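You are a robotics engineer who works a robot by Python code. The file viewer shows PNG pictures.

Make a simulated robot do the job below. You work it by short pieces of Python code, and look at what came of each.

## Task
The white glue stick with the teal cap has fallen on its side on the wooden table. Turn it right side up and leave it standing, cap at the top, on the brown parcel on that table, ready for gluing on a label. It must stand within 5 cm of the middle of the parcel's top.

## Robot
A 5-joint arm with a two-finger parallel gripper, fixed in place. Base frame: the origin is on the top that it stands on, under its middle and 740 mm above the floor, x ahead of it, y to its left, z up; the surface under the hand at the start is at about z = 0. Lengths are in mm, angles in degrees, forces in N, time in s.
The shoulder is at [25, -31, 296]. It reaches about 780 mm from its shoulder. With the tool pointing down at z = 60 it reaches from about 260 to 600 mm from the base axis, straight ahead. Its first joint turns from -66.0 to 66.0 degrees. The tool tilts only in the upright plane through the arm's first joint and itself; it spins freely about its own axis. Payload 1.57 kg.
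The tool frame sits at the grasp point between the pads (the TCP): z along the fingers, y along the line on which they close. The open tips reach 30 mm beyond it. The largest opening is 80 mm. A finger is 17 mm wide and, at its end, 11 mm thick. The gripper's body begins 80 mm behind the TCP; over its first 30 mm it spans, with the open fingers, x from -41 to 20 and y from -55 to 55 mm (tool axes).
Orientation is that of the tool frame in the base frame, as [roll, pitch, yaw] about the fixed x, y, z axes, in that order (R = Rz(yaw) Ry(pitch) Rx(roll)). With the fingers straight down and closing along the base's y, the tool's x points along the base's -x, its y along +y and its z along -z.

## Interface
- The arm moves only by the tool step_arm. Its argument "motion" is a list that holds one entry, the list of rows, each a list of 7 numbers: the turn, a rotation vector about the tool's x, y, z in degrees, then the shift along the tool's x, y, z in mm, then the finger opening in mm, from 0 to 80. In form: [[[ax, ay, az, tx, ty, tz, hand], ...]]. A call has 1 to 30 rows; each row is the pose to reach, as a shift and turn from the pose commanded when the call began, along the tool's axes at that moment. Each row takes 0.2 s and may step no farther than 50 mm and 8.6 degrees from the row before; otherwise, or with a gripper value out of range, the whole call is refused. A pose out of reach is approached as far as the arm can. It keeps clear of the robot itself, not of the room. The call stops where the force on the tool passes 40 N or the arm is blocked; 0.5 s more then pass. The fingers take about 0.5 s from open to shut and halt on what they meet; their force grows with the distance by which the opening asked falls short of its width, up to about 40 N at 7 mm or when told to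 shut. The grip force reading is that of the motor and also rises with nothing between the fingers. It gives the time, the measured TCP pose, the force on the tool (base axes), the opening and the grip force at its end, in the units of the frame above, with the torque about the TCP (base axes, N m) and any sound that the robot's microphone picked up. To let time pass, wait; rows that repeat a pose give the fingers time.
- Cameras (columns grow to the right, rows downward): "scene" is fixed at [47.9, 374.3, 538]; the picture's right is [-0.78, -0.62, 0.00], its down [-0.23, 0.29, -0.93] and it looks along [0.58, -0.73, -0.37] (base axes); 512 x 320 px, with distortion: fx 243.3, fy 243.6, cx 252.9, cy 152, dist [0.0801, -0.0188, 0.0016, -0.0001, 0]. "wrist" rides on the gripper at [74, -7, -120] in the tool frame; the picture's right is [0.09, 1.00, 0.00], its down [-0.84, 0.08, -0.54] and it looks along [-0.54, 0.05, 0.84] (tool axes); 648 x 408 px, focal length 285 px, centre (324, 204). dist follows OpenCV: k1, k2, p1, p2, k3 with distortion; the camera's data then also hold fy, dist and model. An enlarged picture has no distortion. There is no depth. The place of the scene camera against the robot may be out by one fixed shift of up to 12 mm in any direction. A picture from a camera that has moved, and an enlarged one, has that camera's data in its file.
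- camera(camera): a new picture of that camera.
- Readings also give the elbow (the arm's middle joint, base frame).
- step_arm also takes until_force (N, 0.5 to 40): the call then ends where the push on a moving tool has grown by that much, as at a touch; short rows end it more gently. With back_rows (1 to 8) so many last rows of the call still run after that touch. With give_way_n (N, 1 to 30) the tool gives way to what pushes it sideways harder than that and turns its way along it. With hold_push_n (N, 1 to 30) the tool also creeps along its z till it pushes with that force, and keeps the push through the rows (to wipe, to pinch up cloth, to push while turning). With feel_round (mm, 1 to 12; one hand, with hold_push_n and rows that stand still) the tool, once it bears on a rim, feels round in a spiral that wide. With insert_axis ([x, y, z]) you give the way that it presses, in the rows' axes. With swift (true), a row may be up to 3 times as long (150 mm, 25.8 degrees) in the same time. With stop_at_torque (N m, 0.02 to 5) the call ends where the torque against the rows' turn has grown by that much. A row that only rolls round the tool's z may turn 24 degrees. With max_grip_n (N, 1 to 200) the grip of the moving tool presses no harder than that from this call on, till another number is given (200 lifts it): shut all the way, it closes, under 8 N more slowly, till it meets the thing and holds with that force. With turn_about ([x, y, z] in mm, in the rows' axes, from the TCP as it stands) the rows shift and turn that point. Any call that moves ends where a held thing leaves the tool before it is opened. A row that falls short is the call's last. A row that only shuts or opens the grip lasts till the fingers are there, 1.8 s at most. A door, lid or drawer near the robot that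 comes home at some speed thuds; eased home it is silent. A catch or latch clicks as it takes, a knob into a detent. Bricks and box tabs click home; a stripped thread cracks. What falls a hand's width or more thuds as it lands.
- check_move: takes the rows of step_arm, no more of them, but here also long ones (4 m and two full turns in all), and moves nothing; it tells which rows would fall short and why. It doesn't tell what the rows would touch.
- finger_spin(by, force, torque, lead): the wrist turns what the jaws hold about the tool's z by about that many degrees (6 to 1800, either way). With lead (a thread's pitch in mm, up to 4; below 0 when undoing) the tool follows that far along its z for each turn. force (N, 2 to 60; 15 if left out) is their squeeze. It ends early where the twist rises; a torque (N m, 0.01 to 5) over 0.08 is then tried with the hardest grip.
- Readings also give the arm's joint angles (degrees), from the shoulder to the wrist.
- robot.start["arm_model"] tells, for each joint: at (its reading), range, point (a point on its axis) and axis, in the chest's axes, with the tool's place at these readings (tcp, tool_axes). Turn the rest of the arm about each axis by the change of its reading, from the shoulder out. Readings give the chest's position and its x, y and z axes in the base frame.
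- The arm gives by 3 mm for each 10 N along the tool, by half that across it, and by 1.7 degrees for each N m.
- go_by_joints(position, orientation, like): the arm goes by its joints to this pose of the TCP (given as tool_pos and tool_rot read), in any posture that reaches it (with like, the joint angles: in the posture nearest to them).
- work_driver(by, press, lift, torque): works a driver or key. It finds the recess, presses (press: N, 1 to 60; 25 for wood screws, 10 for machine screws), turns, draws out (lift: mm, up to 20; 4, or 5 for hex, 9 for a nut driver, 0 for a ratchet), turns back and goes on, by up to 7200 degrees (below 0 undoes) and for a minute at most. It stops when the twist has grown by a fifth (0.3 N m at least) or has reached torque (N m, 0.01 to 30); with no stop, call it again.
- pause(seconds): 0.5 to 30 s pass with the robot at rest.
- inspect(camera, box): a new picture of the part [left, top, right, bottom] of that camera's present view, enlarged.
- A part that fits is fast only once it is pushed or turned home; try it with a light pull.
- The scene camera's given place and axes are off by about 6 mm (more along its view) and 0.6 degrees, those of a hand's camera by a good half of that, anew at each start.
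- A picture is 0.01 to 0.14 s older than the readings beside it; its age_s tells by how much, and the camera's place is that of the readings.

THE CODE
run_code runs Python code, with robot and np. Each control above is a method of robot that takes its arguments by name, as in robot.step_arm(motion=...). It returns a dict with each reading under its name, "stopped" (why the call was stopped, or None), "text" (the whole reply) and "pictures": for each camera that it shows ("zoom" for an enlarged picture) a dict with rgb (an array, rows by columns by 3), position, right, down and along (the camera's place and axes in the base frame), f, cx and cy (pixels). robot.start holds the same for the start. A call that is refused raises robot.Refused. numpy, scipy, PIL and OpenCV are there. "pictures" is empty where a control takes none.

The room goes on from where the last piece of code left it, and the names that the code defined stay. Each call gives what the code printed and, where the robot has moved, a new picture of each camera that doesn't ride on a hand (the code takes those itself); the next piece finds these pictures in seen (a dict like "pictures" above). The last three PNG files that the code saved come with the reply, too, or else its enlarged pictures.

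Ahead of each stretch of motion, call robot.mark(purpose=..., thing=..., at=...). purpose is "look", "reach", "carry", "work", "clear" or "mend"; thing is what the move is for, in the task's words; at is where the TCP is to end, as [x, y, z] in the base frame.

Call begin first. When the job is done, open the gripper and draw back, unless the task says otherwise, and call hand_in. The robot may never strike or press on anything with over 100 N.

Request:
begin()

```text
The code runs in /workdir/runs/start0.
clock: 0.0
tool_pos: [264.2, -333.2, 264.5]
tool_rot: [-179.9, -0.1, -179.9]
contact_force: [1.2, 0.4, -0.4]
moment: [-0.05, -0.01, 0.02]
gripper_width: 80.0
finger_force: 0.1
joint angles: [51.5, 14.5, 0.0, 91.5, 0.0, 74.0, -51.6]
elbow: [81.2, -98.7, 537.2]
chest position: [-0.9, 1.3, 295.8]
chest axes: [[1.0, 0.0004, 0.0], [-0.0004, 1.0, 0.0], [0.0, 0.0, 1.0]]
at 0 s; pictures: scene
```

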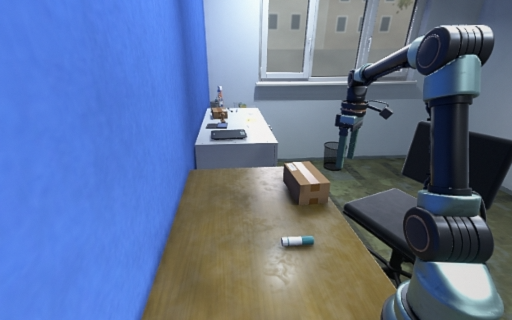

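```python
import numpy as np, json
from PIL import Image
s=robot.start
for k,v in s.items():
    if k not in('pictures','text'): print(k,v)
print({c:{k:v for k,v in p.items() if k!='rgb'} for c,p in s['pictures'].items()})
z1=robot.inspect(camera='scene',box=[265,220,335,264])
z2=robot.inspect(camera='scene',box=[265,152,355,212])
w=robot.camera(camera='wrist')
for z in (z1,z2,w):
    print({c:{k:v for k,v in p.items() if k!='rgb'} for c,p in z['pictures'].items()})
Image.fromarray(z1['pictures']['zoom']['rgb']).save('z1.png')
Image.fromarray(z2['pictures']['zoom']['rgb']).save('z2.png')
Image.fromarray(w['pictures']['wrist']['rgb']).save('w.png')
```

```text
stopped None
clock 0.0
tool_pos [264.2, -333.2, 264.5]
tool_rot [-179.9, -0.1, -179.9]
contact_force [1.2, 0.4, -0.4]
moment [-0.05, -0.01, 0.02]
gripper_width 80.0
finger_force 0.1
joint angles [51.5, 14.5, 0.0, 91.5, 0.0, 74.0, -51.6]
elbow [81.2, -98.7, 537.2]
chest position [-0.9, 1.3, 295.8]
chest axes [[1.0, 0.0004, 0.0], [-0.0004, 1.0, 0.0], [0.0, 0.0, 1.0]]
arm_model {'at': [51.53, 14.53, 0.0, 91.48, 0.0, 73.99, -51.56], 'range': [[-64.0, 64.0], [-84.0, 118.0], [0.0, 0.0], [2.0, 147.0], [0.0, 0.0], [-107.0, 124.0], [-172.0, 172.0]], 'point': [[0.0, 0.0, -106.0], [24.9, -31.3, 0.0], [36.9, -46.5, 74.8], [79.5, -100.0, 243.4], [141.4, -178.0, 239.6], [264.4, -332.7, 182.9], [264.4, -332.7, 122.9]], 'axis': [[0.0, 0.0, -1.0], [0.7829, 0.6221, 0.0], [0.0, 0.0, 0.0], [0.7829, 0.6221, 0.0], [0.0, 0.0, 0.0], [0.7829, 0.6221, 0.0], [-0.0001, 0.0001, -1.0]], 'slides': [False, False, False, False, False, False, False], 'tcp': [264.4, -332.7, -32.1], 'tool_axes': [[-1.0, -0.0005, 0.0001], [-0.0005, 1.0, 0.0001], [-0.0001, 0.0001, -1.0]]}
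{'scene': {'position': array([ 47.9, 374.3, 538. ]), 'right': array([-0.783 , -0.6221,  0.    ]), 'down': array([-0.2316,  0.2915, -0.9281]), 'along': array([ 0.5774, -0.7267, -0.3723]), 'f': 243.3, 'cx': 252.9, 'cy': 152.0, 'fy': 243.6, 'dist': array([ 0.0801, -0.0188,  0.0016, -0.0001,  0.    ]), 'model': 'radial', 'age_s': 0.035}, 'wrist': {'position': array([ 190.2, -337.9,  384.3]), 'right': array([-9.330e-02,  9.957e-01,  9.000e-04]), 'down': array([0.8364, 0.078 , 0.5426]), 'along': array([ 0.5401,  0.0513, -0.84  ]), 'f': 285.1, 'cx': 324.0, 'cy': 204.0, 'age_s': 0.03}}
{'zoom': {'position': array([ 47.9, 374.3, 538. ]), 'right': array([-0.783 , -0.6221,  0.    ]), 'down': array([-0.2316,  0.2915, -0.9281]), 'along': array([ 0.5774, -0.7267, -0.3723]), 'f': 1805.8, 'cx': -88.7, 'cy': -496.2, 'age_s': 0.035}}
{'zoom': {'position': array([ 47.9, 374.3, 538. ]), 'right': array([-0.783 , -0.6221,  0.    ]), 'down': array([-0.2316,  0.2915, -0.9281]), 'along': array([ 0.5774, -0.7267, -0.3723]), 'f': 1304.8, 'cx': -46.6, 'cy': 0.3, 'age_s': 0.035}}
{'wrist': {'position': array([ 190.2, -337.9,  384.3]), 'right': array([-9.330e-02,  9.957e-01,  9.000e-04]), 'down': array([0.8364, 0.078 , 0.5426]), 'along': array([ 0.5401,  0.0513, -0.84  ]), 'f': 285.1, 'cx': 324.0, 'cy': 204.0, 'age_s': 0.03}}
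at 0 s; pictures: z1.png, z2.png, w.png
```

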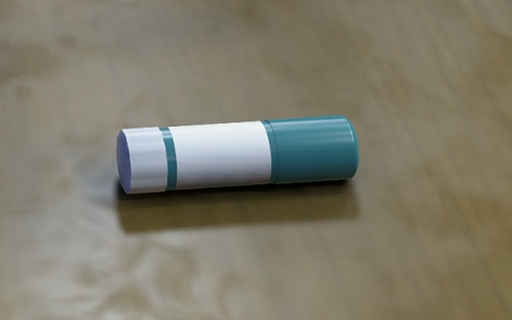

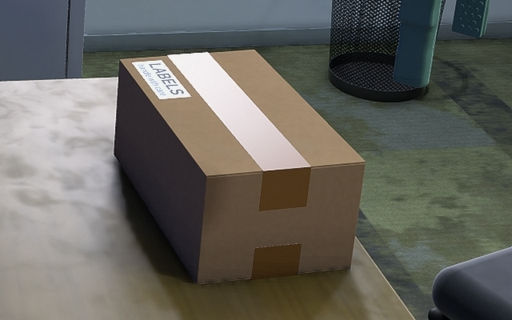

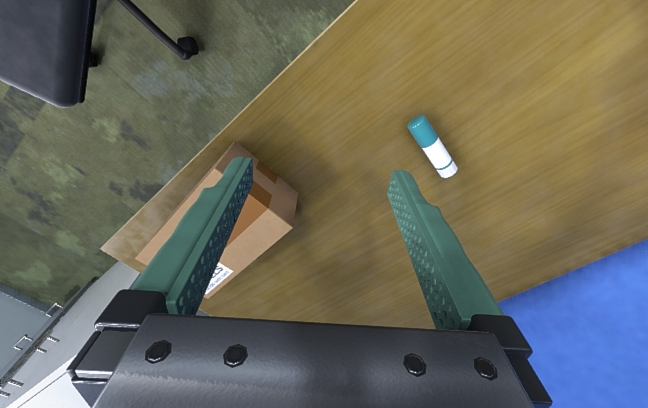

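```python
Z1=z1['pictures']['zoom'];Z2=z2['pictures']['zoom'];W0=w['pictures']['wrist']
Z3=robot.inspect(camera='wrist',box=[370,105,496,185])['pictures']['zoom']
Z4=robot.inspect(camera='wrist',box=[70,130,356,310])['pictures']['zoom']
for Z in (Z3,Z4): print({k:v for k,v in Z.items() if k!='rgb'},Z['rgb'].shape)
def up(Z,n,k=2):
    im=Image.fromarray(Z['rgb']);im.resize((im.width*k,im.height*k),Image.LANCZOS).save(n)
up(Z3,'a.png');up(Z4,'b.png');up(Z1,'c.png')
```

```text
{'position': array([ 190.2, -337.9,  384.3]), 'right': array([-9.330e-02,  9.957e-01,  9.000e-04]), 'down': array([0.8364, 0.078 , 0.5426]), 'along': array([ 0.5401,  0.0513, -0.84  ]), 'f': 1453.9, 'cx': -231.9, 'cy': 504.9, 'age_s': 0.03} (408, 648, 3)
{'position': array([ 190.2, -337.9,  384.3]), 'right': array([-9.330e-02,  9.957e-01,  9.000e-04]), 'down': array([0.8364, 0.078 , 0.5426]), 'along': array([ 0.5401,  0.0513, -0.84  ]), 'f': 645.9, 'cx': 575.5, 'cy': 167.7, 'age_s': 0.03} (408, 648, 3)
at 0 s; pictures: a.png, b.png, c.png
```

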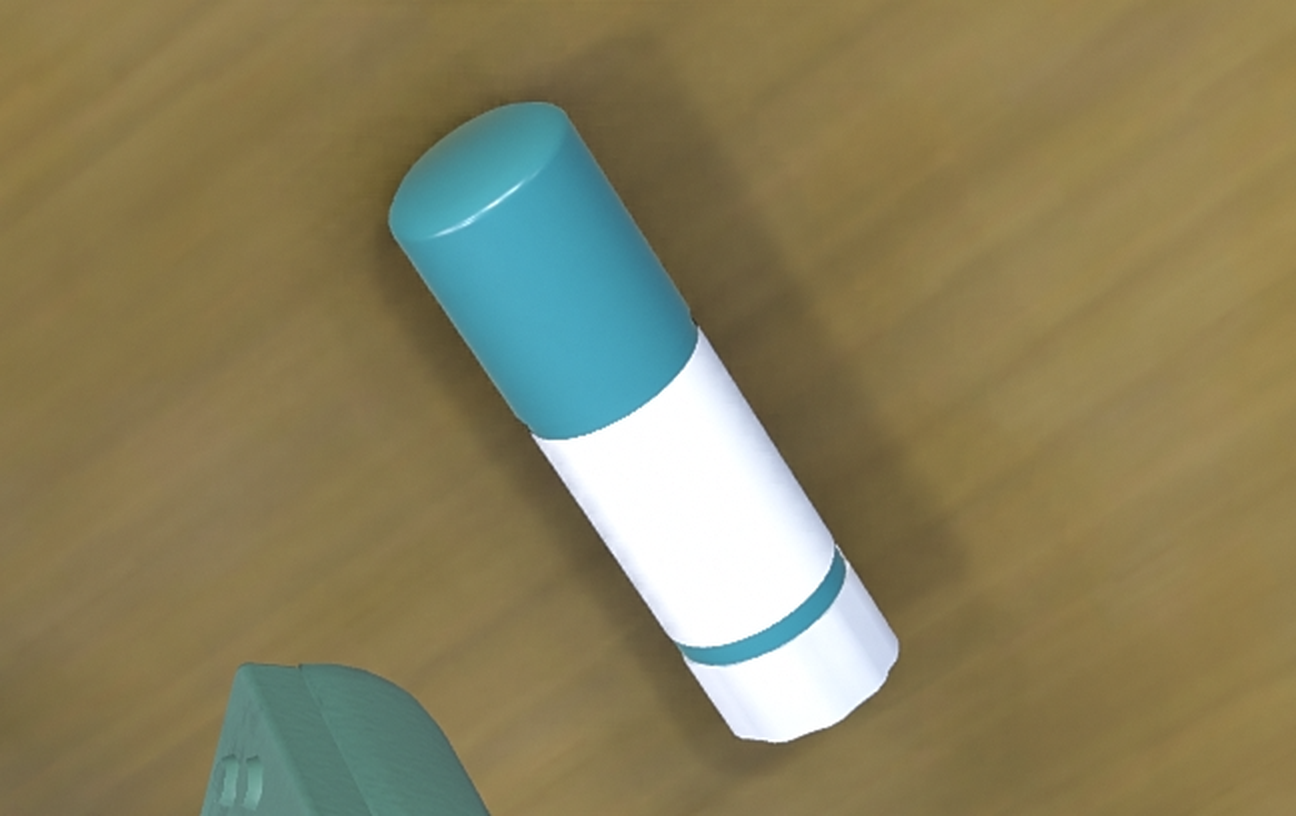

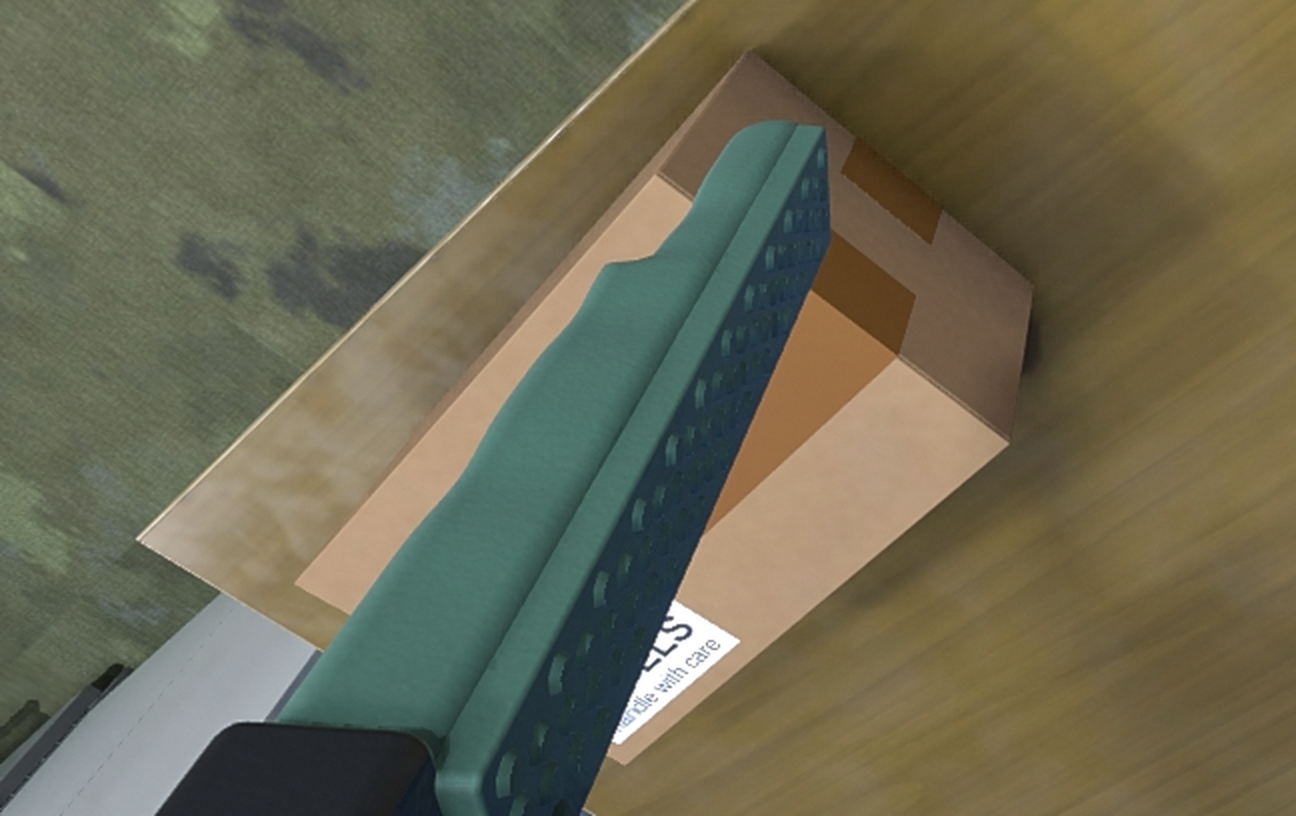

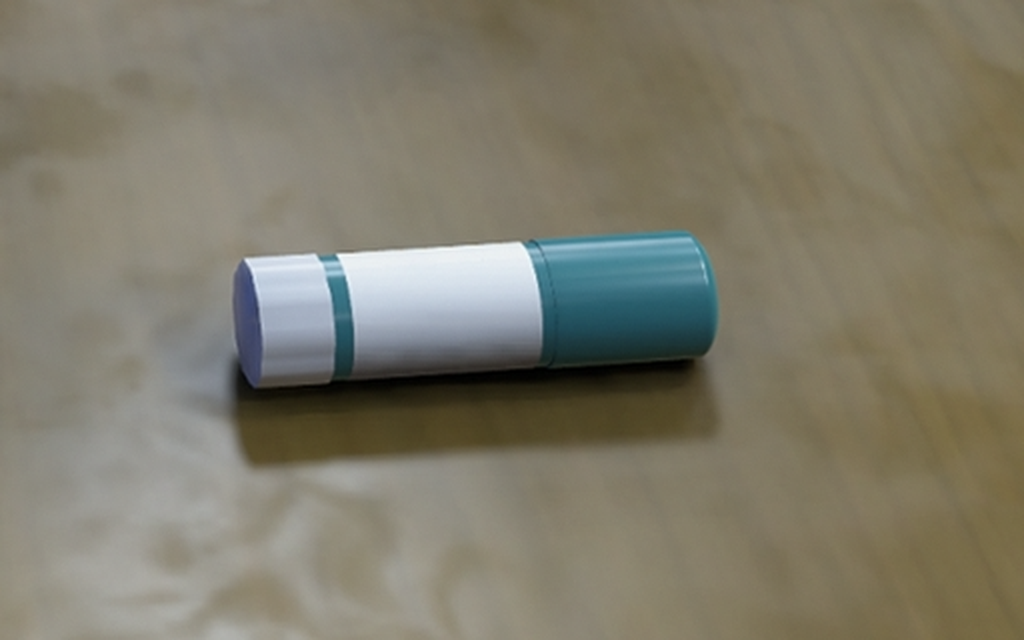

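```python
np.set_printoptions(precision=2,suppress=True)
def ray(P,u,v):
    d=P['along']+P['right']*(u-P['cx'])/P['f']+P['down']*(v-P['cy'])/P.get('fy',P['f'])
    return np.array(P['position'],float),d/np.linalg.norm(d)
def onz(P,u,v,z):
    o,d=ray(P,u,v);return o+d*(z-o[2])/d[2]
def tri(*rs):
    A=np.zeros((3,3));b=np.zeros(3)
    for o,d in rs:
        M=np.eye(3)-np.outer(d,d);A+=M;b+=M@o
    p=np.linalg.solve(A,b)
    return p,[float(np.linalg.norm(np.cross(p-o,d))) for o,d in rs]
def proj(P,X):
    d=np.array(X)-P['position'];z=d@P['along']
    return np.stack([P['cx']+P['f']*(d@P['right'])/z,P['cy']+P.get('fy',P['f'])*(d@P['down'])/z],-1)
print('base',tri(ray(Z1,247/2,323/2),ray(Z3,815/2,690/2)))
print('cap',tri(ray(Z1,703/2,295/2),ray(Z3,477/2,168/2)))
for z in (12,):
    print(onz(Z1,247/2,323/2,z),onz(Z3,815/2,690/2,z),onz(Z1,703/2,295/2,z),onz(Z3,477/2,168/2,z))
for n,a,b in [('top near right',(365,162),(657,174)),('top near left',(206,177),(1009,442)),('top far left',(119,59),(625,764)),('top far right',(255,50),(295,584)),('bot near right',(350,268),(750,51)),('bot near left',(198,284),(1033,287))]:
    print(n,tri(ray(Z2,*a),ray(Z4,b[0]/2,b[1]/2)))
```

```text
base (array([ 351.68, -141.09,   12.53]), [6.218184733129029, 6.21818473312904])
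cap (array([ 283.35, -207.89,   10.78]), [6.991274227023149, 6.99127422702314])
[ 344.87 -139.34   12.  ] [ 358.73 -138.93   12.  ] [ 275.3  -205.04   12.  ] [ 290.21 -206.85   12.  ]
top near right (array([ 334.41, -447.13,   89.75]), [7.695029393554131, 7.6950293935541065])
top near left (array([ 410.12, -356.74,   91.25]), [6.547398137494365, 6.547398137494367])
top far left (array([ 553.81, -478.23,   97.03]), [5.272411720437363, 5.272411720437373])
top far right (array([ 475.64, -563.47,   98.71]), [7.314473747979856, 7.314473747979826])
bot near right (array([ 335.93, -447.99,   -0.26]), [7.9263955048743115, 7.926395504874222])
bot near left (array([ 410.76, -356.86,    3.33]), [7.276023416111269, 7.276023416111349])
at 0 s; pictures: none, as the robot has not moved
```

```python
Z5=robot.inspect(camera='scene',box=[280,60,464,175])['pictures']['zoom']
Z6=robot.inspect(camera='scene',box=[325,85,405,135])['pictures']['zoom']
from scipy.spatial.transform import Rotation as Rot
from PIL import ImageDraw
def Rm(rpy): return Rot.from_euler('xyz',rpy,degrees=True).as_matrix()
R0=Rm(s['tool_rot']);p0=np.array(s['tool_pos'])
def draw(Z,pts,n,k=2):
    im=Image.fromarray(Z['rgb']);im=im.resize((im.width*k,im.height*k),Image.LANCZOS);d=ImageDraw.Draw(im)
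    for lab,X in pts:
        u,v=proj(Z,X)*k;d.ellipse([u-3,v-3,u+3,v+3],fill='red');d.text((u+5,v),lab,fill='yellow')
    im.save(n)
pts=[(str(q),p0+R0@np.array(q)) for q in [(0,0,0),(0,40,30),(0,-40,30),(74,-7,-120),(0,0,-80),(0,0,-215),(100,-7,-120),(74,-7,-100)]]
draw(Z5,pts,'a.png');draw(Z6,pts,'b.png')
```

```text
at 0 s; pictures: a.png, b.png
```

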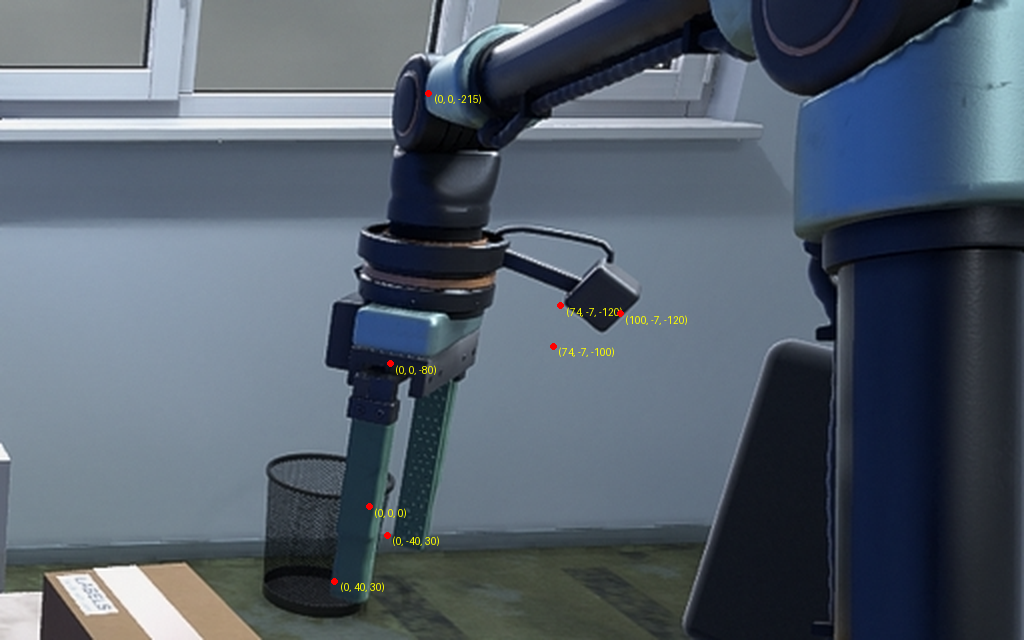

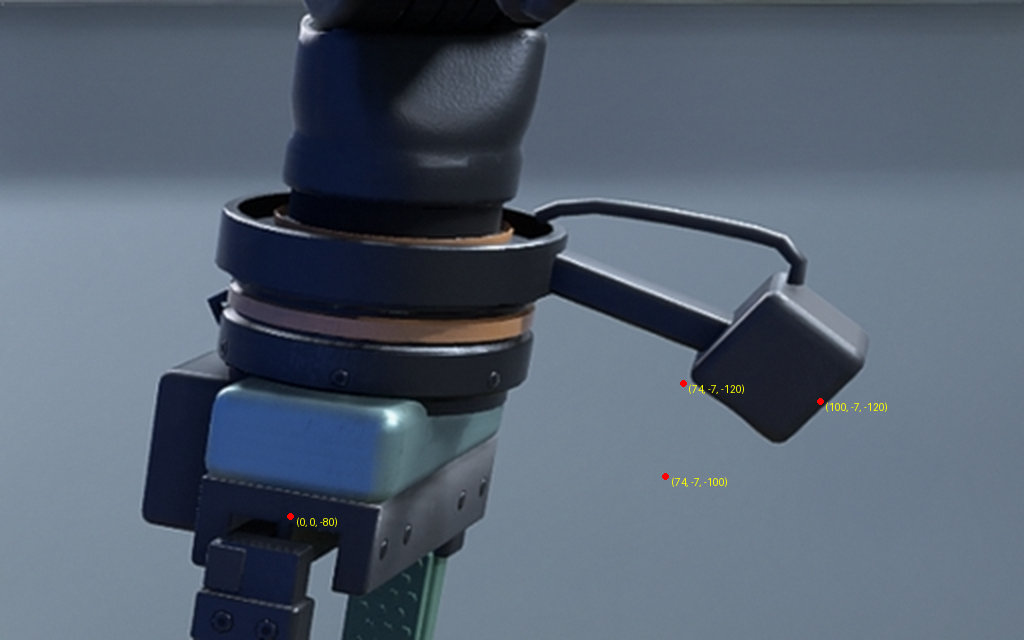

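```python
from scipy.optimize import least_squares
# parcel from the wrist picture alone (bottom on z=0)
def box(q):
    c=np.array([q[0],q[1],0]);a=np.radians(q[2]);e1=np.array([np.cos(a),np.sin(a),0]);e2=np.array([-np.sin(a),np.cos(a),0]);k=np.array([0,0,q[5]])
    L,Wd=q[3]/2,q[4]/2
    return np.array([c-L*e1-Wd*e2+k,c-L*e1+Wd*e2+k,c+L*e1+Wd*e2+k,c+L*e1-Wd*e2+k,c-L*e1-Wd*e2,c-L*e1+Wd*e2])
uw=np.array([(657,174),(1009,442),(625,764),(295,584),(750,51),(1033,287)])/2
us=np.array([(365,162),(206,177),(119,59),(255,50),(350,268),(198,284)],float)
f=least_squares(lambda q:(proj(Z4,box(q))-uw).ravel(),[445,-462,-40,185,118,92]);print('wrist',f.x,np.abs(f.fun).max());BW=f.x
f=least_squares(lambda q:(proj(Z2,box(q))-us).ravel(),[445,-462,-40,185,118,92]);print('scene',f.x,np.abs(f.fun).max())
def Rdown(xang):
    a=np.radians(xang);x=np.array([np.cos(a),np.sin(a),0]);z=np.array([0,0,-1.]);return np.stack([x,np.cross(z,x),z],1)
def Rarm(p,tilt,j7):
    az=np.arctan2(p[1]-1.3,p[0]+0.9);r=np.array([np.cos(az),np.sin(az),0]);k=np.array([0,0,1.]);t=np.radians(tilt)
    z=np.sin(t)*r-np.cos(t)*k;x=-np.cos(t)*r-np.sin(t)*k
    return np.stack([x,np.cross(z,x),z],1)@Rot.from_euler('z',j7,degrees=True).as_matrix()
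def rows_of(path,p,R):
    return [[float(v) for v in (*Rot.from_matrix(R.T@Rq).as_rotvec(degrees=True),*(R.T@(np.array(q)-p)),h)] for q,Rq,h in path]
def steps(path,p,R):
    out=[]
    for q,Rq,h in path:
        out.append((np.linalg.norm(q-p),np.degrees(Rot.from_matrix(R.T@Rq).magnitude())));p,R=q,Rq
    return np.max(out,0)
def ease(n,ramp=3):
    v=np.array([min(1,(i+1)/(ramp+1),(n-i)/(ramp+1)) for i in range(n)]);return np.cumsum(v)/v.sum()
pre=np.array([323.,-174.,88.])
path1=[]
for u in ease(20):
    q=p0+(pre-p0)*u; q[:2]=p0[:2]+(pre-p0)[:2]*(1-(1-u)**1.5)
    path1.append((q,Rdown(180.1+(44.8-180.1)*u),80-28*min(1,u*1.5)))
print(steps(path1,p0,R0))
print(robot.check_move(motion=[rows_of(path1,p0,R0)])['text'])
g=np.array([323,-174,33.]);pl=np.array([436,-444,143.]);mid=np.array([390,-310,190.])
print(robot.check_move(motion=[rows_of([(pre,Rdown(100),50),(pre,Rdown(44.8),50),(g,Rdown(44.8),50),(mid,Rarm(mid,45,53),50),(pl+[0,0,40],Rarm(pl,90,0),50),(pl,Rarm(pl,90,0),50)],p0,R0)])['text'])
```

```text
wrist [ 459.19 -466.84  -39.99  199.77  119.43   87.92] 0.7476052734095902
scene [ 440.77 -465.8   -41.06  199.51  118.27   87.8 ] 1.0654206228178111
[17.48  7.96]
every row is in reach
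would fall short: row 4, 5 (row 4: the arm can't take that pose from this posture; short by 170.0 mm and 58.0 degrees; another posture of the arm reaches the last pose)
at 0 s; pictures: scene
```

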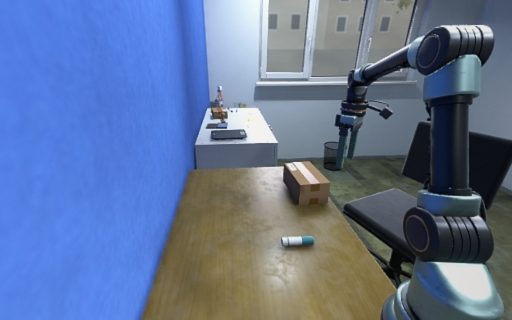

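```python
def j7_of(p,R):
    return Rot.from_matrix(Rarm(p,0,0).T@R).as_rotvec(degrees=True)[2]
j70=j7_of(g,Rdown(44.8));print(j70)
pl=np.array([440,-448,143.])
pp=[(pre,Rdown(100),50),(pre,Rdown(44.8),50),(g,Rdown(44.8),50),(pre,Rdown(44.8),50)]
for u in np.linspace(0,1,23)[1:]:
    q=pre+(pl+[0,0,40]-pre)*u;q[2]+=60*np.sin(np.pi*u)
    pp.append((q,Rarm(q,90*u,j70*(1-u)),50))
pp.append((pl,Rarm(pl,90,0),50))
print(robot.check_move(motion=[rows_of(pp,p0,R0)])['text'])
```

```text
106.77702016650385
every row is in reach
at 0 s; pictures: scene
```

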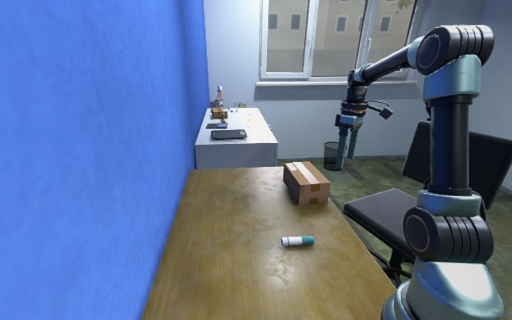

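```python
cmd=[p0.copy(),R0.copy()]
def go(path,**kw):
    r=robot.step_arm(motion=[rows_of(path,*cmd)],**kw)
    if r['stopped']: cmd[:]=[np.array(r['tool_pos']),Rm(r['tool_rot'])]
    else: cmd[:]=[np.array(path[-1][0],float),path[-1][1]]
    print(r['text']);return r
robot.mark(purpose='reach',thing='white glue stick with the teal cap',at=[323,-174,33])
r=go(path1)
W1=robot.camera(camera='wrist')['pictures']['wrist']
draw(W1,[('base',[358.7,-138.9,12]),('cap',[290.2,-206.9,12])],'a.png')
```

```text
clock: 4.3
tool_pos: [325.0, -172.7, 87.8]
tool_rot: [-179.9, 0.0, 44.6]
contact_force: [-0.8, 0.1, -0.2]
moment: [0.01, 0.02, 0.0]
gripper_width: 51.0
finger_force: 0.0
joint angles: [28.0, 22.7, 0.0, 118.9, 0.0, 38.5, 107.4]
elbow: [142.3, -75.0, 522.6]
joints allow a turn about the tool's z of: [60.0, -280.0]
chest position: [-0.9, 1.3, 295.8]
chest axes: [[1.0, 0.0, 0.0], [0.0, 1.0, 0.0], [0.0, 0.0, 1.0]]
at 4 s; pictures: scene, a.png
```

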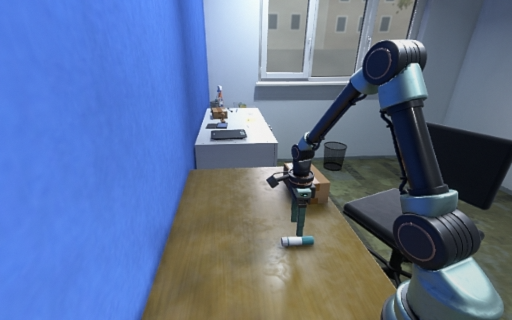

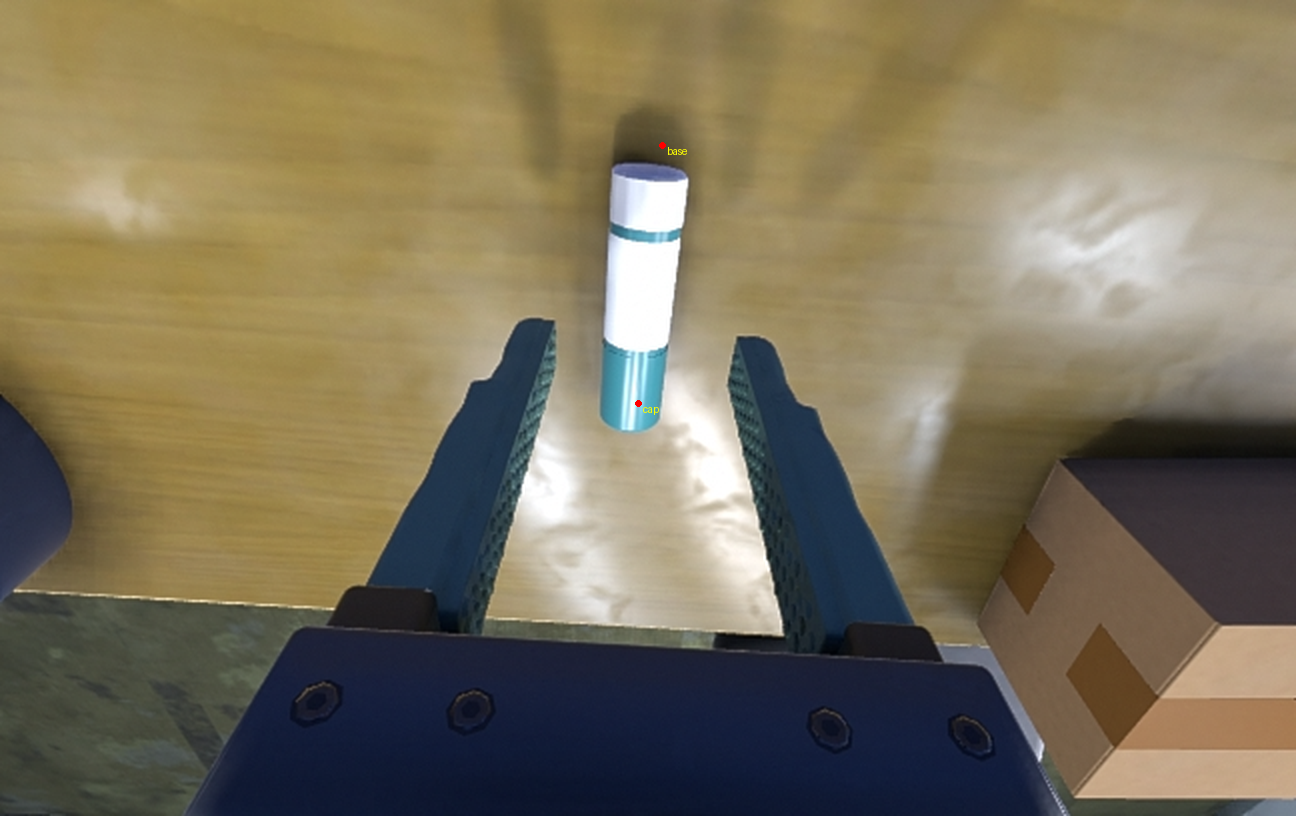

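```python
r1=robot.inspect(camera='wrist',box=[200,70,446,225]);Z7=r1['pictures']['zoom'];print(r1['tool_pos'],r1['tool_rot'])
Z8=robot.inspect(camera='wrist',box=[346,218,648,408])['pictures']['zoom']
Z9=robot.inspect(camera='scene',box=[240,180,360,255])['pictures']['zoom']
up(Z7,'a.png');up(Z8,'b.png');up(Z9,'c.png')
```

```text
Traceback (most recent call last):
  File "code8", line 2, in <module>
    r1=robot.inspect(camera='wrist',box=[200,70,446,225]);Z7=r1['pictures']['zoom'];print(r1['tool_pos'],r1['tool_rot'])
                                                                                          ~~^^^^^^^^^^^^
KeyError: 'tool_pos'
at 4 s; pictures: 017_zoom.png
```

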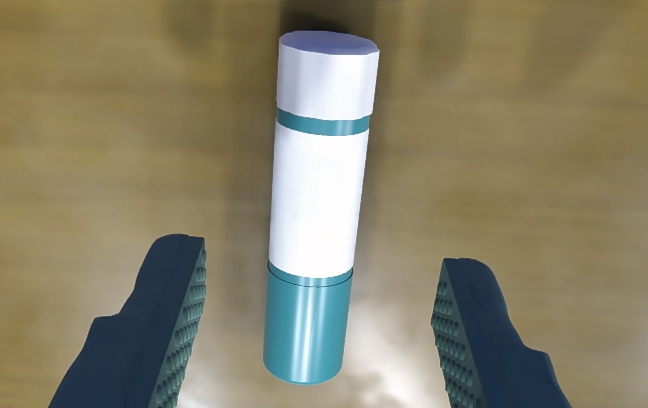

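```python
Z8=robot.inspect(camera='wrist',box=[346,218,648,408])['pictures']['zoom']
Z9=robot.inspect(camera='scene',box=[240,180,360,255])['pictures']['zoom']
p1=np.array(r['tool_pos']);R1=Rm(r['tool_rot'])
print(R1.T@(Z7['position']-p1),R0.T@(Z3['position']-p0))
tips=[('',p1+R1@np.array([a,b,30])) for a in(-8.5,8.5) for b in(-25.5,25.5)]
draw(Z7,tips,'a.png');up(Z8,'b.png');draw(Z9,tips,'c.png')
```

```text
[  74.76   -7.66 -120.09] [  74.22   -4.78 -119.66]
at 4 s; pictures: a.png, b.png, c.png
```

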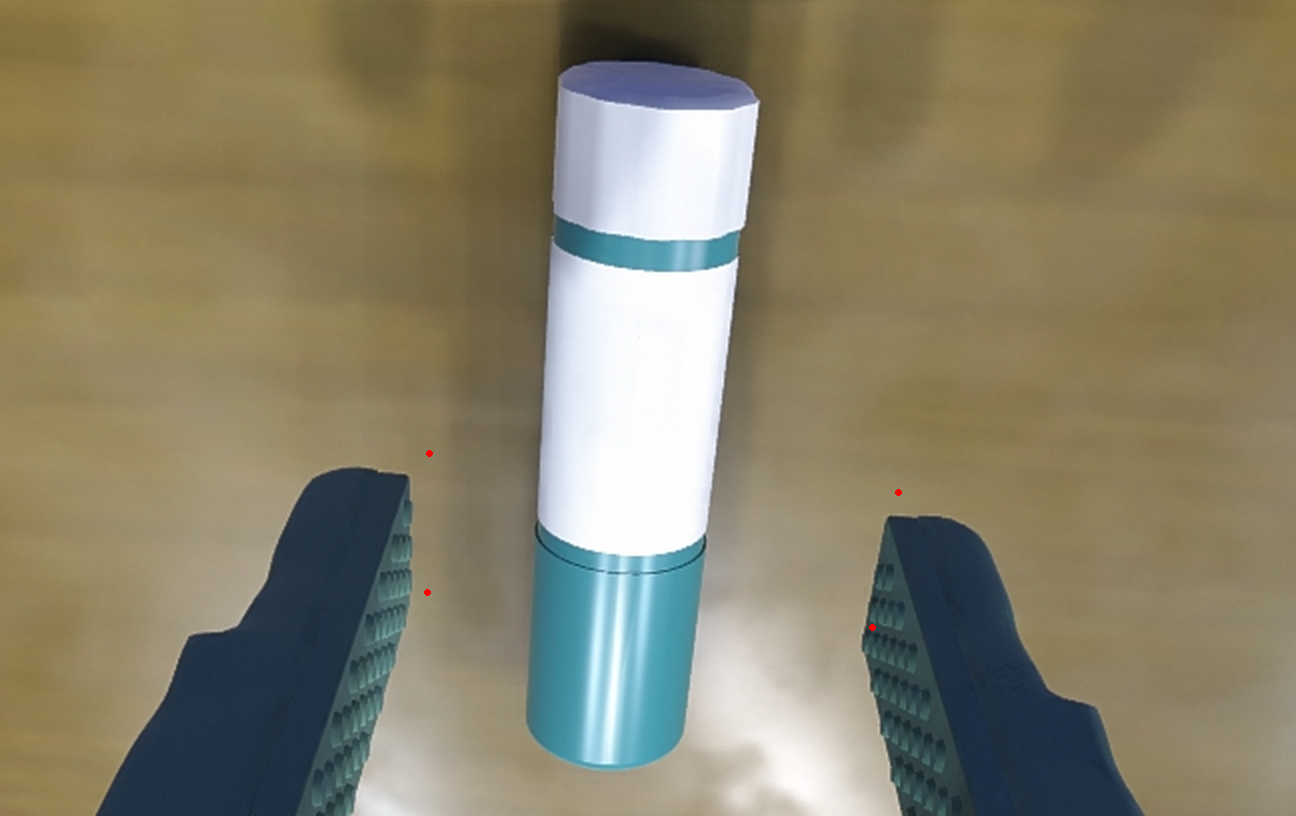

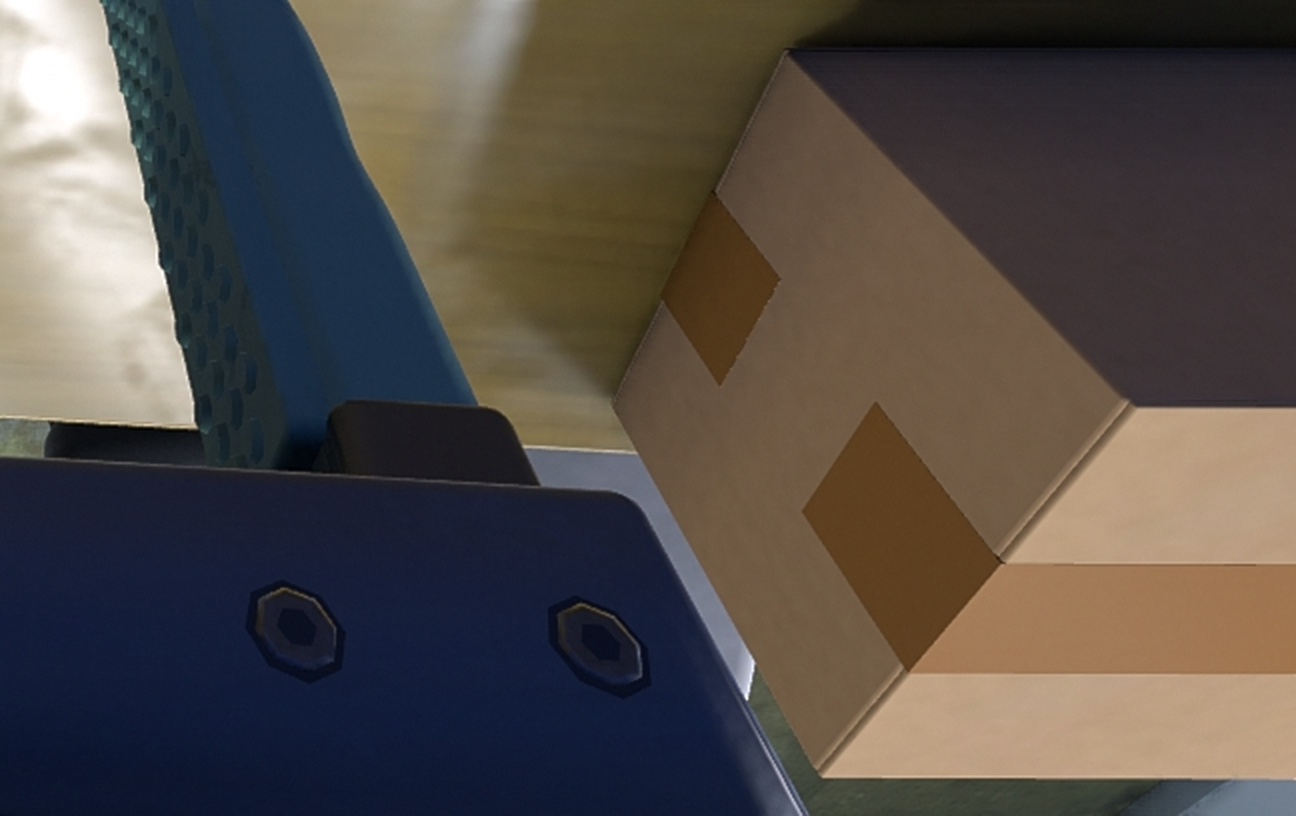

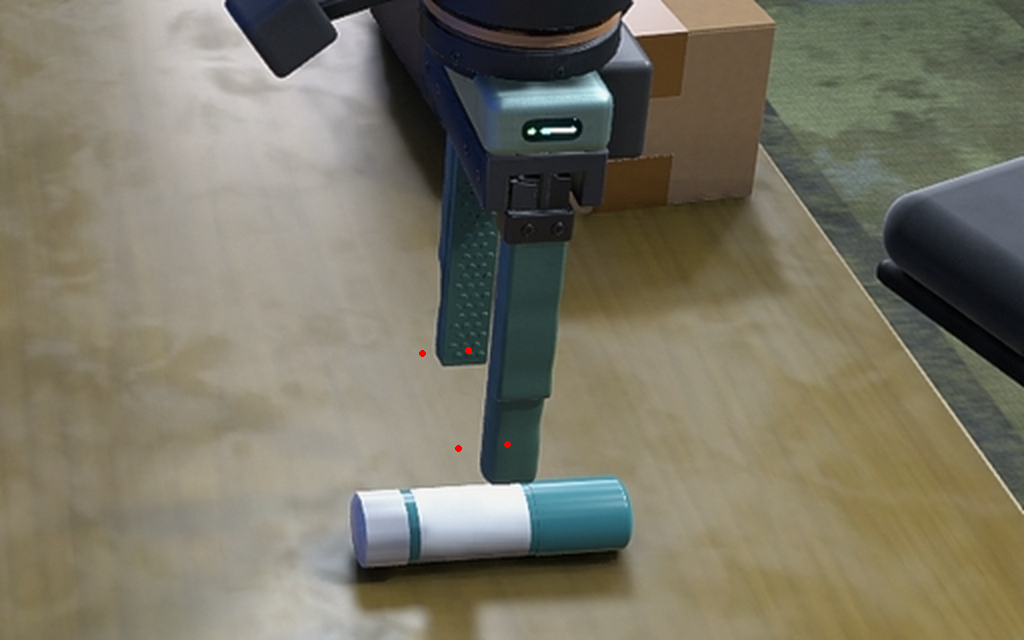

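```python
def adj(P,e):
    C=np.stack([P['right'],P['down'],P['along']],1);C2=C@Rot.from_rotvec(e[3:6],degrees=True).as_matrix()
    Q=dict(P);Q['position']=P['position']+C@e[:3];Q['right'],Q['down'],Q['along']=C2.T;return Q
camt=np.array([74.2,-6.8,-120])
t0=Z3['position']-R0@camt;t1=Z7['position']-R1@camt;print(t0,t1)
def res(x):
    ew,es,b,st,zt=x[:6],x[6:12],x[12:18],x[18:23],x[23]
    B=box(b)+[0,0,zt];a=np.radians(st[2]);ax=-np.array([np.cos(a),np.sin(a),0]);n=np.array([-np.sin(a),np.cos(a),0])
    bs=np.array([st[0],st[1],zt+st[4]]);cp=bs+ax*st[3]
    o=[]
    def add(P,e,X,uv,sg): 
        Q=adj(P,e);X=np.atleast_2d(X);dist=(X-Q['position'])@Q['along']
        o.append(((proj(Q,X)-np.array(uv))*(dist/Q['f'])[:,None]/sg).ravel())
    add(Z4,ew,B,uw,1);add(Z2,es,B,us,1)
    add(Z8,ew,B[[0,1,4,5]],np.array([(820,777),(1132,404),(613,404),(788,48)])/2,1)
    add(Z1,es,[bs,cp],np.array([(247,323),(703,295)])/2,.7)
    add(Z3,ew,[bs,cp],np.array([(815,690),(477,168)])/2,1)
    add(Z7,ew,[bs,bs+n*st[4],bs-n*st[4],cp],np.array([(659,85),(559,78),(759,99),(605,730)])/2,.5)
    add(Z7,ew,[t1+R1@np.array(q) for q in[(8.5,-26,30),(8.5,26,30),(-8.5,-26,30),(-8.5,26,30)]],np.array([(409,475),(888,516),(410,607),(862,645)])/2,.7)
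    add(Z9,es,[t1+R1@np.array(q) for q in[(0,26,30),(0,-33,30)]],np.array([(465,364),(510,482)])/2,1.5)
    add(Z5,es,[t0+R0@np.array(q) for q in[(0,-40,30),(0,47,30)]],np.array([(410,547),(350,602)])/2,2)
    o+= [ew[:3]/3,ew[3:]/.4,es[:3]/9,es[3:]/.6,[zt/2]]
    return np.concatenate(o)
x0=np.r_[np.zeros(12),BW,352,-143,44.8,96,13,0]
f=least_squares(res,x0);X=f.x
print('ew',X[:6],'es',X[6:12],'\nbox',X[12:18],'\nstick',X[18:23],'zt',X[23],'max',np.abs(f.fun).max(),'rms',f.fun.std())
print(np.sqrt(np.diag(np.linalg.inv(f.jac.T@f.jac))))
Q=adj(Z7,X[:6])
for uv in[(659,85),(647,226),(645,252),(623,528),(621,543),(605,730)]:
    P=onz(Q,uv[0]/2,uv[1]/2,X[23]+X[22]);print(P,R1.T@(P-t1))
```

```text
[ 264.18 -331.18  264.16] [ 324.8  -171.69   87.89]
ew [ 0.89 -1.82 -2.52  0.25 -0.03 -0.18] es [-3.3  -3.62  4.26 -0.1  -0.49 -0.68] 
box [ 454.29 -466.02  -39.92  198.8   119.16   88.4 ] 
stick [ 353.3  -140.2    44.77   95.36   12.31] zt 0.5935140561144432 max 1.136577314146972 rms 0.45321928614741336
[0.68 0.68 1.17 0.17 0.16 0.23 3.88 3.29 3.41 0.2  0.27 0.21 1.37 1.2
 0.28 1.42 0.7  0.7  0.48 0.44 0.36 0.7  0.33 1.03]
[ 353.43 -140.07   12.9 ] [42.59 -2.28 74.99]
[ 341.31 -152.14   12.9 ] [25.48 -2.2  74.99]
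[ 338.96 -154.52   12.9 ] [22.14 -2.15 74.99]
[ 310.98 -182.67   12.9 ] [-17.54  -1.75  74.99]
[ 309.2  -184.31   12.9 ] [-19.96  -1.84  74.99]
[ 286.08 -207.32   12.9 ] [-52.58  -1.69  74.99]
at 4 s; pictures: none, as the robot has not moved
```

```python
cmd[0]=np.array([324.7,-172.0,87.9]);Rg=Rdown(44.8)
g=np.array([318.5,-174.8,33.8]);a0=cmd[0].copy()
robot.mark(purpose='reach',thing='white glue stick with the teal cap',at=g.tolist())
path=[]
for u in ease(6,2):
    q=a0+(g-a0)*u;q[:2]=a0[:2]+(g-a0)[:2]*min(1,u*1.6);path.append((q,Rg,52))
path+=[(g,Rg,0)]
r=go(path,max_grip_n=20)
Za=robot.inspect(camera='wrist',box=[180,60,466,240])['pictures']['zoom']
Zb=robot.inspect(camera='scene',box=[255,205,343,260])['pictures']['zoom']
up(Za,'a.png');up(Zb,'b.png')
```

```text
clock: 7.6
tool_pos: [317.0, -175.8, 33.8]
tool_rot: [180.0, 0.0, 44.6]
contact_force: [-0.5, 0.2, 0.6]
moment: [0.03, -0.02, 0.02]
gripper_width: 23.7
finger_force: 19.3
joint angles: [29.0, 31.8, 0.0, 119.4, 0.0, 28.7, 106.4]
elbow: [170.8, -96.7, 500.4]
joints allow a turn about the tool's z of: [60.0, -270.0]
chest position: [-0.9, 1.3, 295.8]
chest axes: [[1.0, 0.0, 0.0], [0.0, 1.0, 0.0], [0.0, 0.0, 1.0]]
at 8 s; pictures: scene, a.png, b.png
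```

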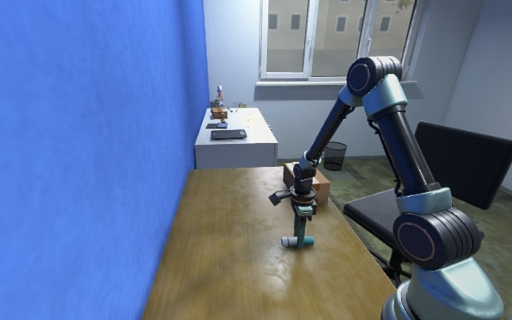

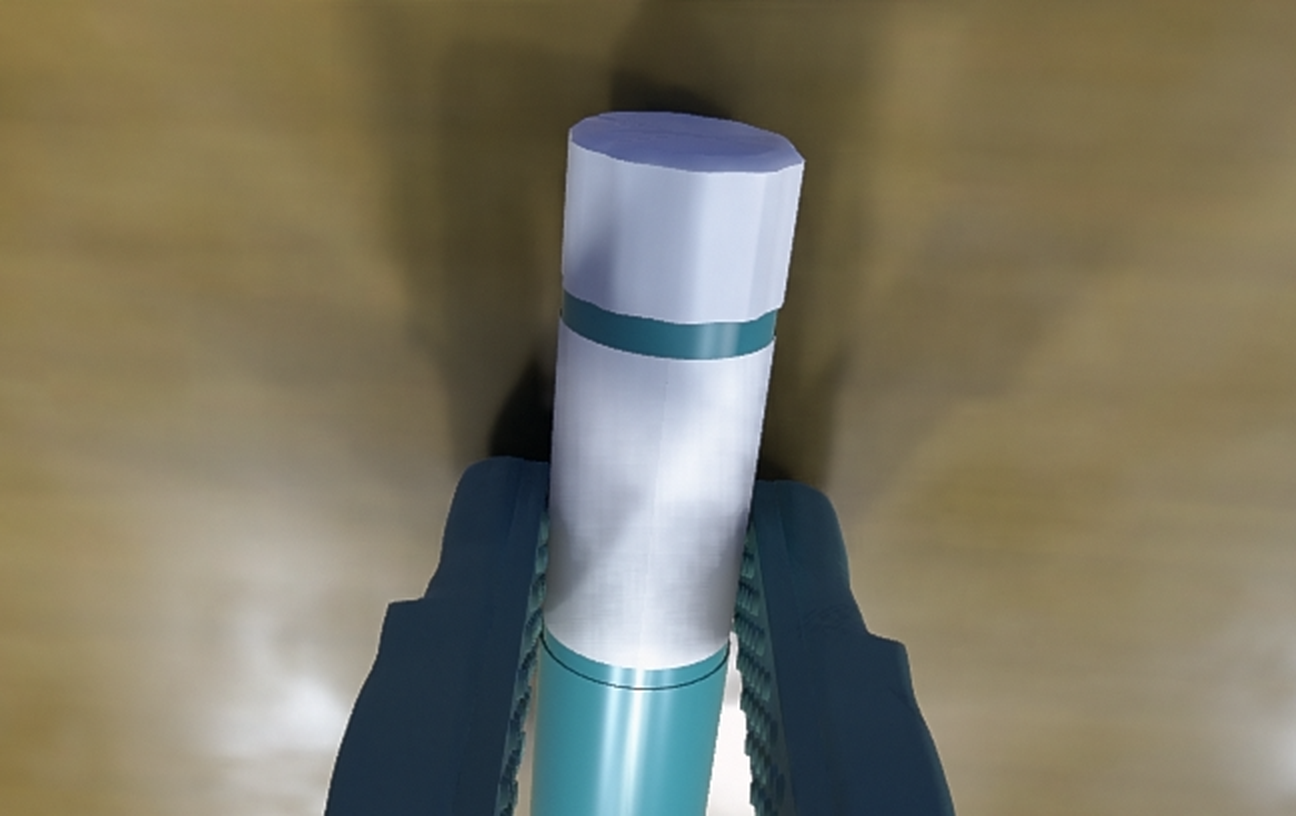

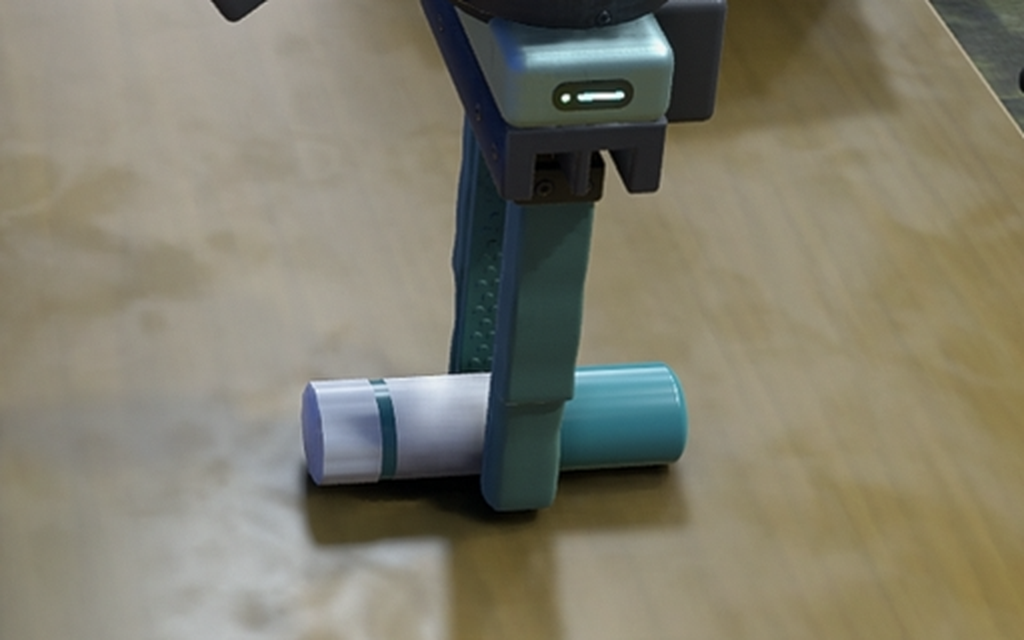

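```python
B=X[12:18];O=np.array([-0.9,1.3])
def pol(p): d=np.array(p[:2])-O;return np.hypot(*d),np.arctan2(d[1],d[0])
def cart(rr,az,z): return np.array([O[0]+rr*np.cos(az),O[1]+rr*np.sin(az),z])
cmd[0]=np.array([318.0,-175.1,33.8]);g=cmd[0].copy()
rg,ag=pol(g);rc,ac=pol(B[:2]);rp=rc-21-4;j70=j7_of(g,Rg);zh=155
def sm(x): x=np.clip(x,0,1);return x*x*(3-2*x)
path2=[(g+[0,0,6],Rg,0),(g+[0,0,20],Rg,0)]
N=22;us_=ease(N,3)
for i,u in enumerate(us_):
    t=(i+1)/N;tilt=90*u
    rw=rg+(rp-215-rg)*u
    z=np.interp(t,[0,.1,.2,.3,.4,.5,.6,.7,.8,.9,1],[54,96,134,163,183,194,197,192,180,166,zh])
    q=cart(rw+215*np.sin(np.radians(tilt)),ag+(ac-ag)*u,z)
    path2.append((q,Rarm(q,tilt,j70*(1-u)),0))
def grid(a,b,c): return np.array(np.meshgrid(*[np.linspace(*k,5) for k in(a,b,c)])).reshape(3,-1).T
parts={'stick':grid((-46,51),(-13,13),(8,34)),'fing':grid((-9,9),(-32,32),(-80,30)),'body':grid((-41,22),(-55,55),(-120,-75)),'wrist':grid((-40,40),(-40,40),(-250,-120)),'cam':grid((35,102),(-30,18),(-155,-108))}
def dbox(P):
    a=np.radians(B[2]);M=np.array([[np.cos(a),np.sin(a),0],[-np.sin(a),np.cos(a),0],[0,0,1]])
    L=np.abs((P-[B[0],B[1],B[5]/2])@M.T)-B[3:6]/2
    return np.linalg.norm(np.maximum(L,0),axis=1).min()
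for q,Rq,h in path2:
    print(q,{k:(round(dbox(q+v@Rq.T)),round((q+v@Rq.T)[:,2].min())) for k,v in parts.items()})
print(steps(path2,*cmd))
print(robot.check_move(motion=[rows_of(path2,*cmd)])['text'])
```

```text
[ 318.  -175.1   39.8] {'stick': (185, 6), 'fing': (173, 10), 'body': (146, 115), 'wrist': (174, 160), 'cam': (211, 148)}
[ 318.  -175.1   53.8] {'stick': (185, 20), 'fing': (173, 24), 'body': (150, 129), 'wrist': (181, 174), 'cam': (216, 162)}
[ 321.75 -178.8    73.09] {'stick': (179, 39), 'fing': (168, 42), 'body': (152, 147), 'wrist': (188, 192), 'cam': (221, 181)}
[ 329.16 -186.3    92.18] {'stick': (165, 57), 'fing': (157, 60), 'body': (154, 163), 'wrist': (194, 209), 'cam': (226, 199)}
[ 340.07 -197.75  109.82] {'stick': (145, 74), 'fing': (141, 76), 'body': (156, 177), 'wrist': (200, 223), 'cam': (230, 214)}
[ 354.11 -213.36  127.09] {'stick': (118, 91), 'fing': (122, 91), 'body': (160, 189), 'wrist': (206, 236), 'cam': (234, 227)}
[ 367.49 -229.3   141.91] {'stick': (95, 105), 'fing': (107, 104), 'body': (167, 198), 'wrist': (212, 245), 'cam': (236, 235)}
[ 380.11 -245.46  155.09] {'stick': (79, 116), 'fing': (99, 115), 'body': (175, 204), 'wrist': (219, 250), 'cam': (236, 239)}
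[ 391.88 -261.77  166.64] {'stick': (73, 125), 'fing': (95, 125), 'body': (180, 208), 'wrist': (225, 253), 'cam': (236, 240)}
[ 402.69 -278.14  175.73] {'stick': (70, 131), 'fing': (86, 133), 'body': (179, 210), 'wrist': (224, 253), 'cam': (230, 236)}
[ 412.48 -294.46  184.  ] {'stick': (74, 137), 'fing': (75, 141), 'body': (175, 211), 'wrist': (220, 251), 'cam': (220, 230)}
[ 421.17 -310.64  189.  ] {'stick': (76, 139), 'fing': (68, 145), 'body': (167, 208), 'wrist': (213, 245), 'cam': (207, 221)}
[ 428.71 -326.58  194.  ] {'stick': (77, 141), 'fing': (66, 151), 'body': (157, 207), 'wrist': (203, 239), 'cam': (194, 210)}
[ 435.03 -342.18  195.36] {'stick': (72, 140), 'fing': (65, 153), 'body': (143, 202), 'wrist': (189, 230), 'cam': (179, 196)}
[ 440.1  -357.34  196.73] {'stick': (64, 139), 'fing': (68, 156), 'body': (131, 197), 'wrist': (173, 220), 'cam': (163, 181)}
[ 443.89 -371.98  195.18] {'stick': (54, 136), 'fing': (69, 157), 'body': (118, 190), 'wrist': (157, 209), 'cam': (141, 165)}
[ 446.38 -385.99  192.91] {'stick': (46, 133), 'fing': (70, 158), 'body': (106, 184), 'wrist': (141, 196), 'cam': (119, 148)}
[ 447.55 -399.28  188.73] {'stick': (40, 128), 'fing': (69, 158), 'body': (94, 176), 'wrist': (124, 183), 'cam': (97, 130)}
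[ 447.41 -411.77  183.27] {'stick': (35, 123), 'fing': (68, 156), 'body': (83, 167), 'wrist': (107, 169), 'cam': (78, 112)}
[ 445.97 -423.39  177.45] {'stick': (31, 119), 'fing': (67, 155), 'body': (73, 159), 'wrist': (92, 155), 'cam': (60, 96)}
[ 443.26 -434.05  171.09] {'stick': (27, 115), 'fing': (66, 154), 'body': (63, 151), 'wrist': (77, 141), 'cam': (46, 80)}
[ 440.4  -441.38  165.  ] {'stick': (23, 111), 'fing': (63, 152), 'body': (56, 144), 'wrist': (65, 130), 'cam': (37, 68)}
[ 438.11 -445.93  160.  ] {'stick': (20, 108), 'fing': (61, 150), 'body': (50, 138), 'wrist': (55, 122), 'cam': (33, 60)}
[ 436.85 -448.11  155.  ] {'stick': (16, 104), 'fing': (58, 146), 'body': (45, 133), 'wrist': (49, 115), 'cam': (31, 53)}
[27.19  7.27]
every row is in reach
at 8 s; pictures: scene
```

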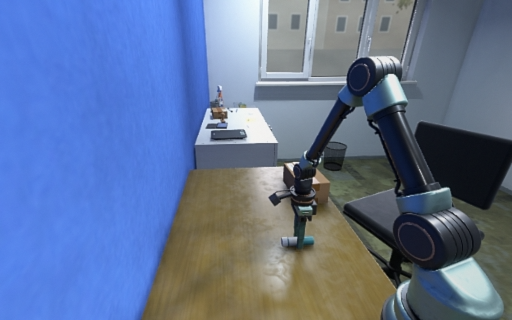

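```python
robot.mark(purpose='carry',thing='white glue stick with the teal cap',at=[436.9,-448.1,139])
r=go(path2)
W2=robot.camera(camera='wrist')['pictures']['wrist']
Zc=robot.inspect(camera='wrist',box=[180,60,466,240])['pictures']['zoom']
Zd=robot.inspect(camera='scene',box=[265,125,401,210])['pictures']['zoom']
up(W2,'a.png');up(Zc,'b.png');up(Zd,'c.png')
```

```text
clock: 9.6
tool_pos: [360.4, -223.6, 135.2]
tool_rot: [165.5, 0.2, 59.2]
contact_force: [-0.8, 0.8, -0.4]
moment: [-0.02, -0.01, 0.02]
gripper_width: 0.0
finger_force: 31.3
joint angles: [31.7, 16.4, 0.0, 117.5, 0.0, 31.5, 89.0]
elbow: [114.2, -70.7, 535.4]
joints allow a turn about the tool's z of: [80.0, -260.0]
chest position: [-0.9, 1.3, 295.8]
chest axes: [[1.0, 0.0, 0.0], [0.0, 1.0, 0.0], [0.0, 0.0, 1.0]]
stopped in row 7: the held thing left the tool; the commanded pose is now the measured one
at 10 s; pictures: scene, a.png, b.png, c.png
```

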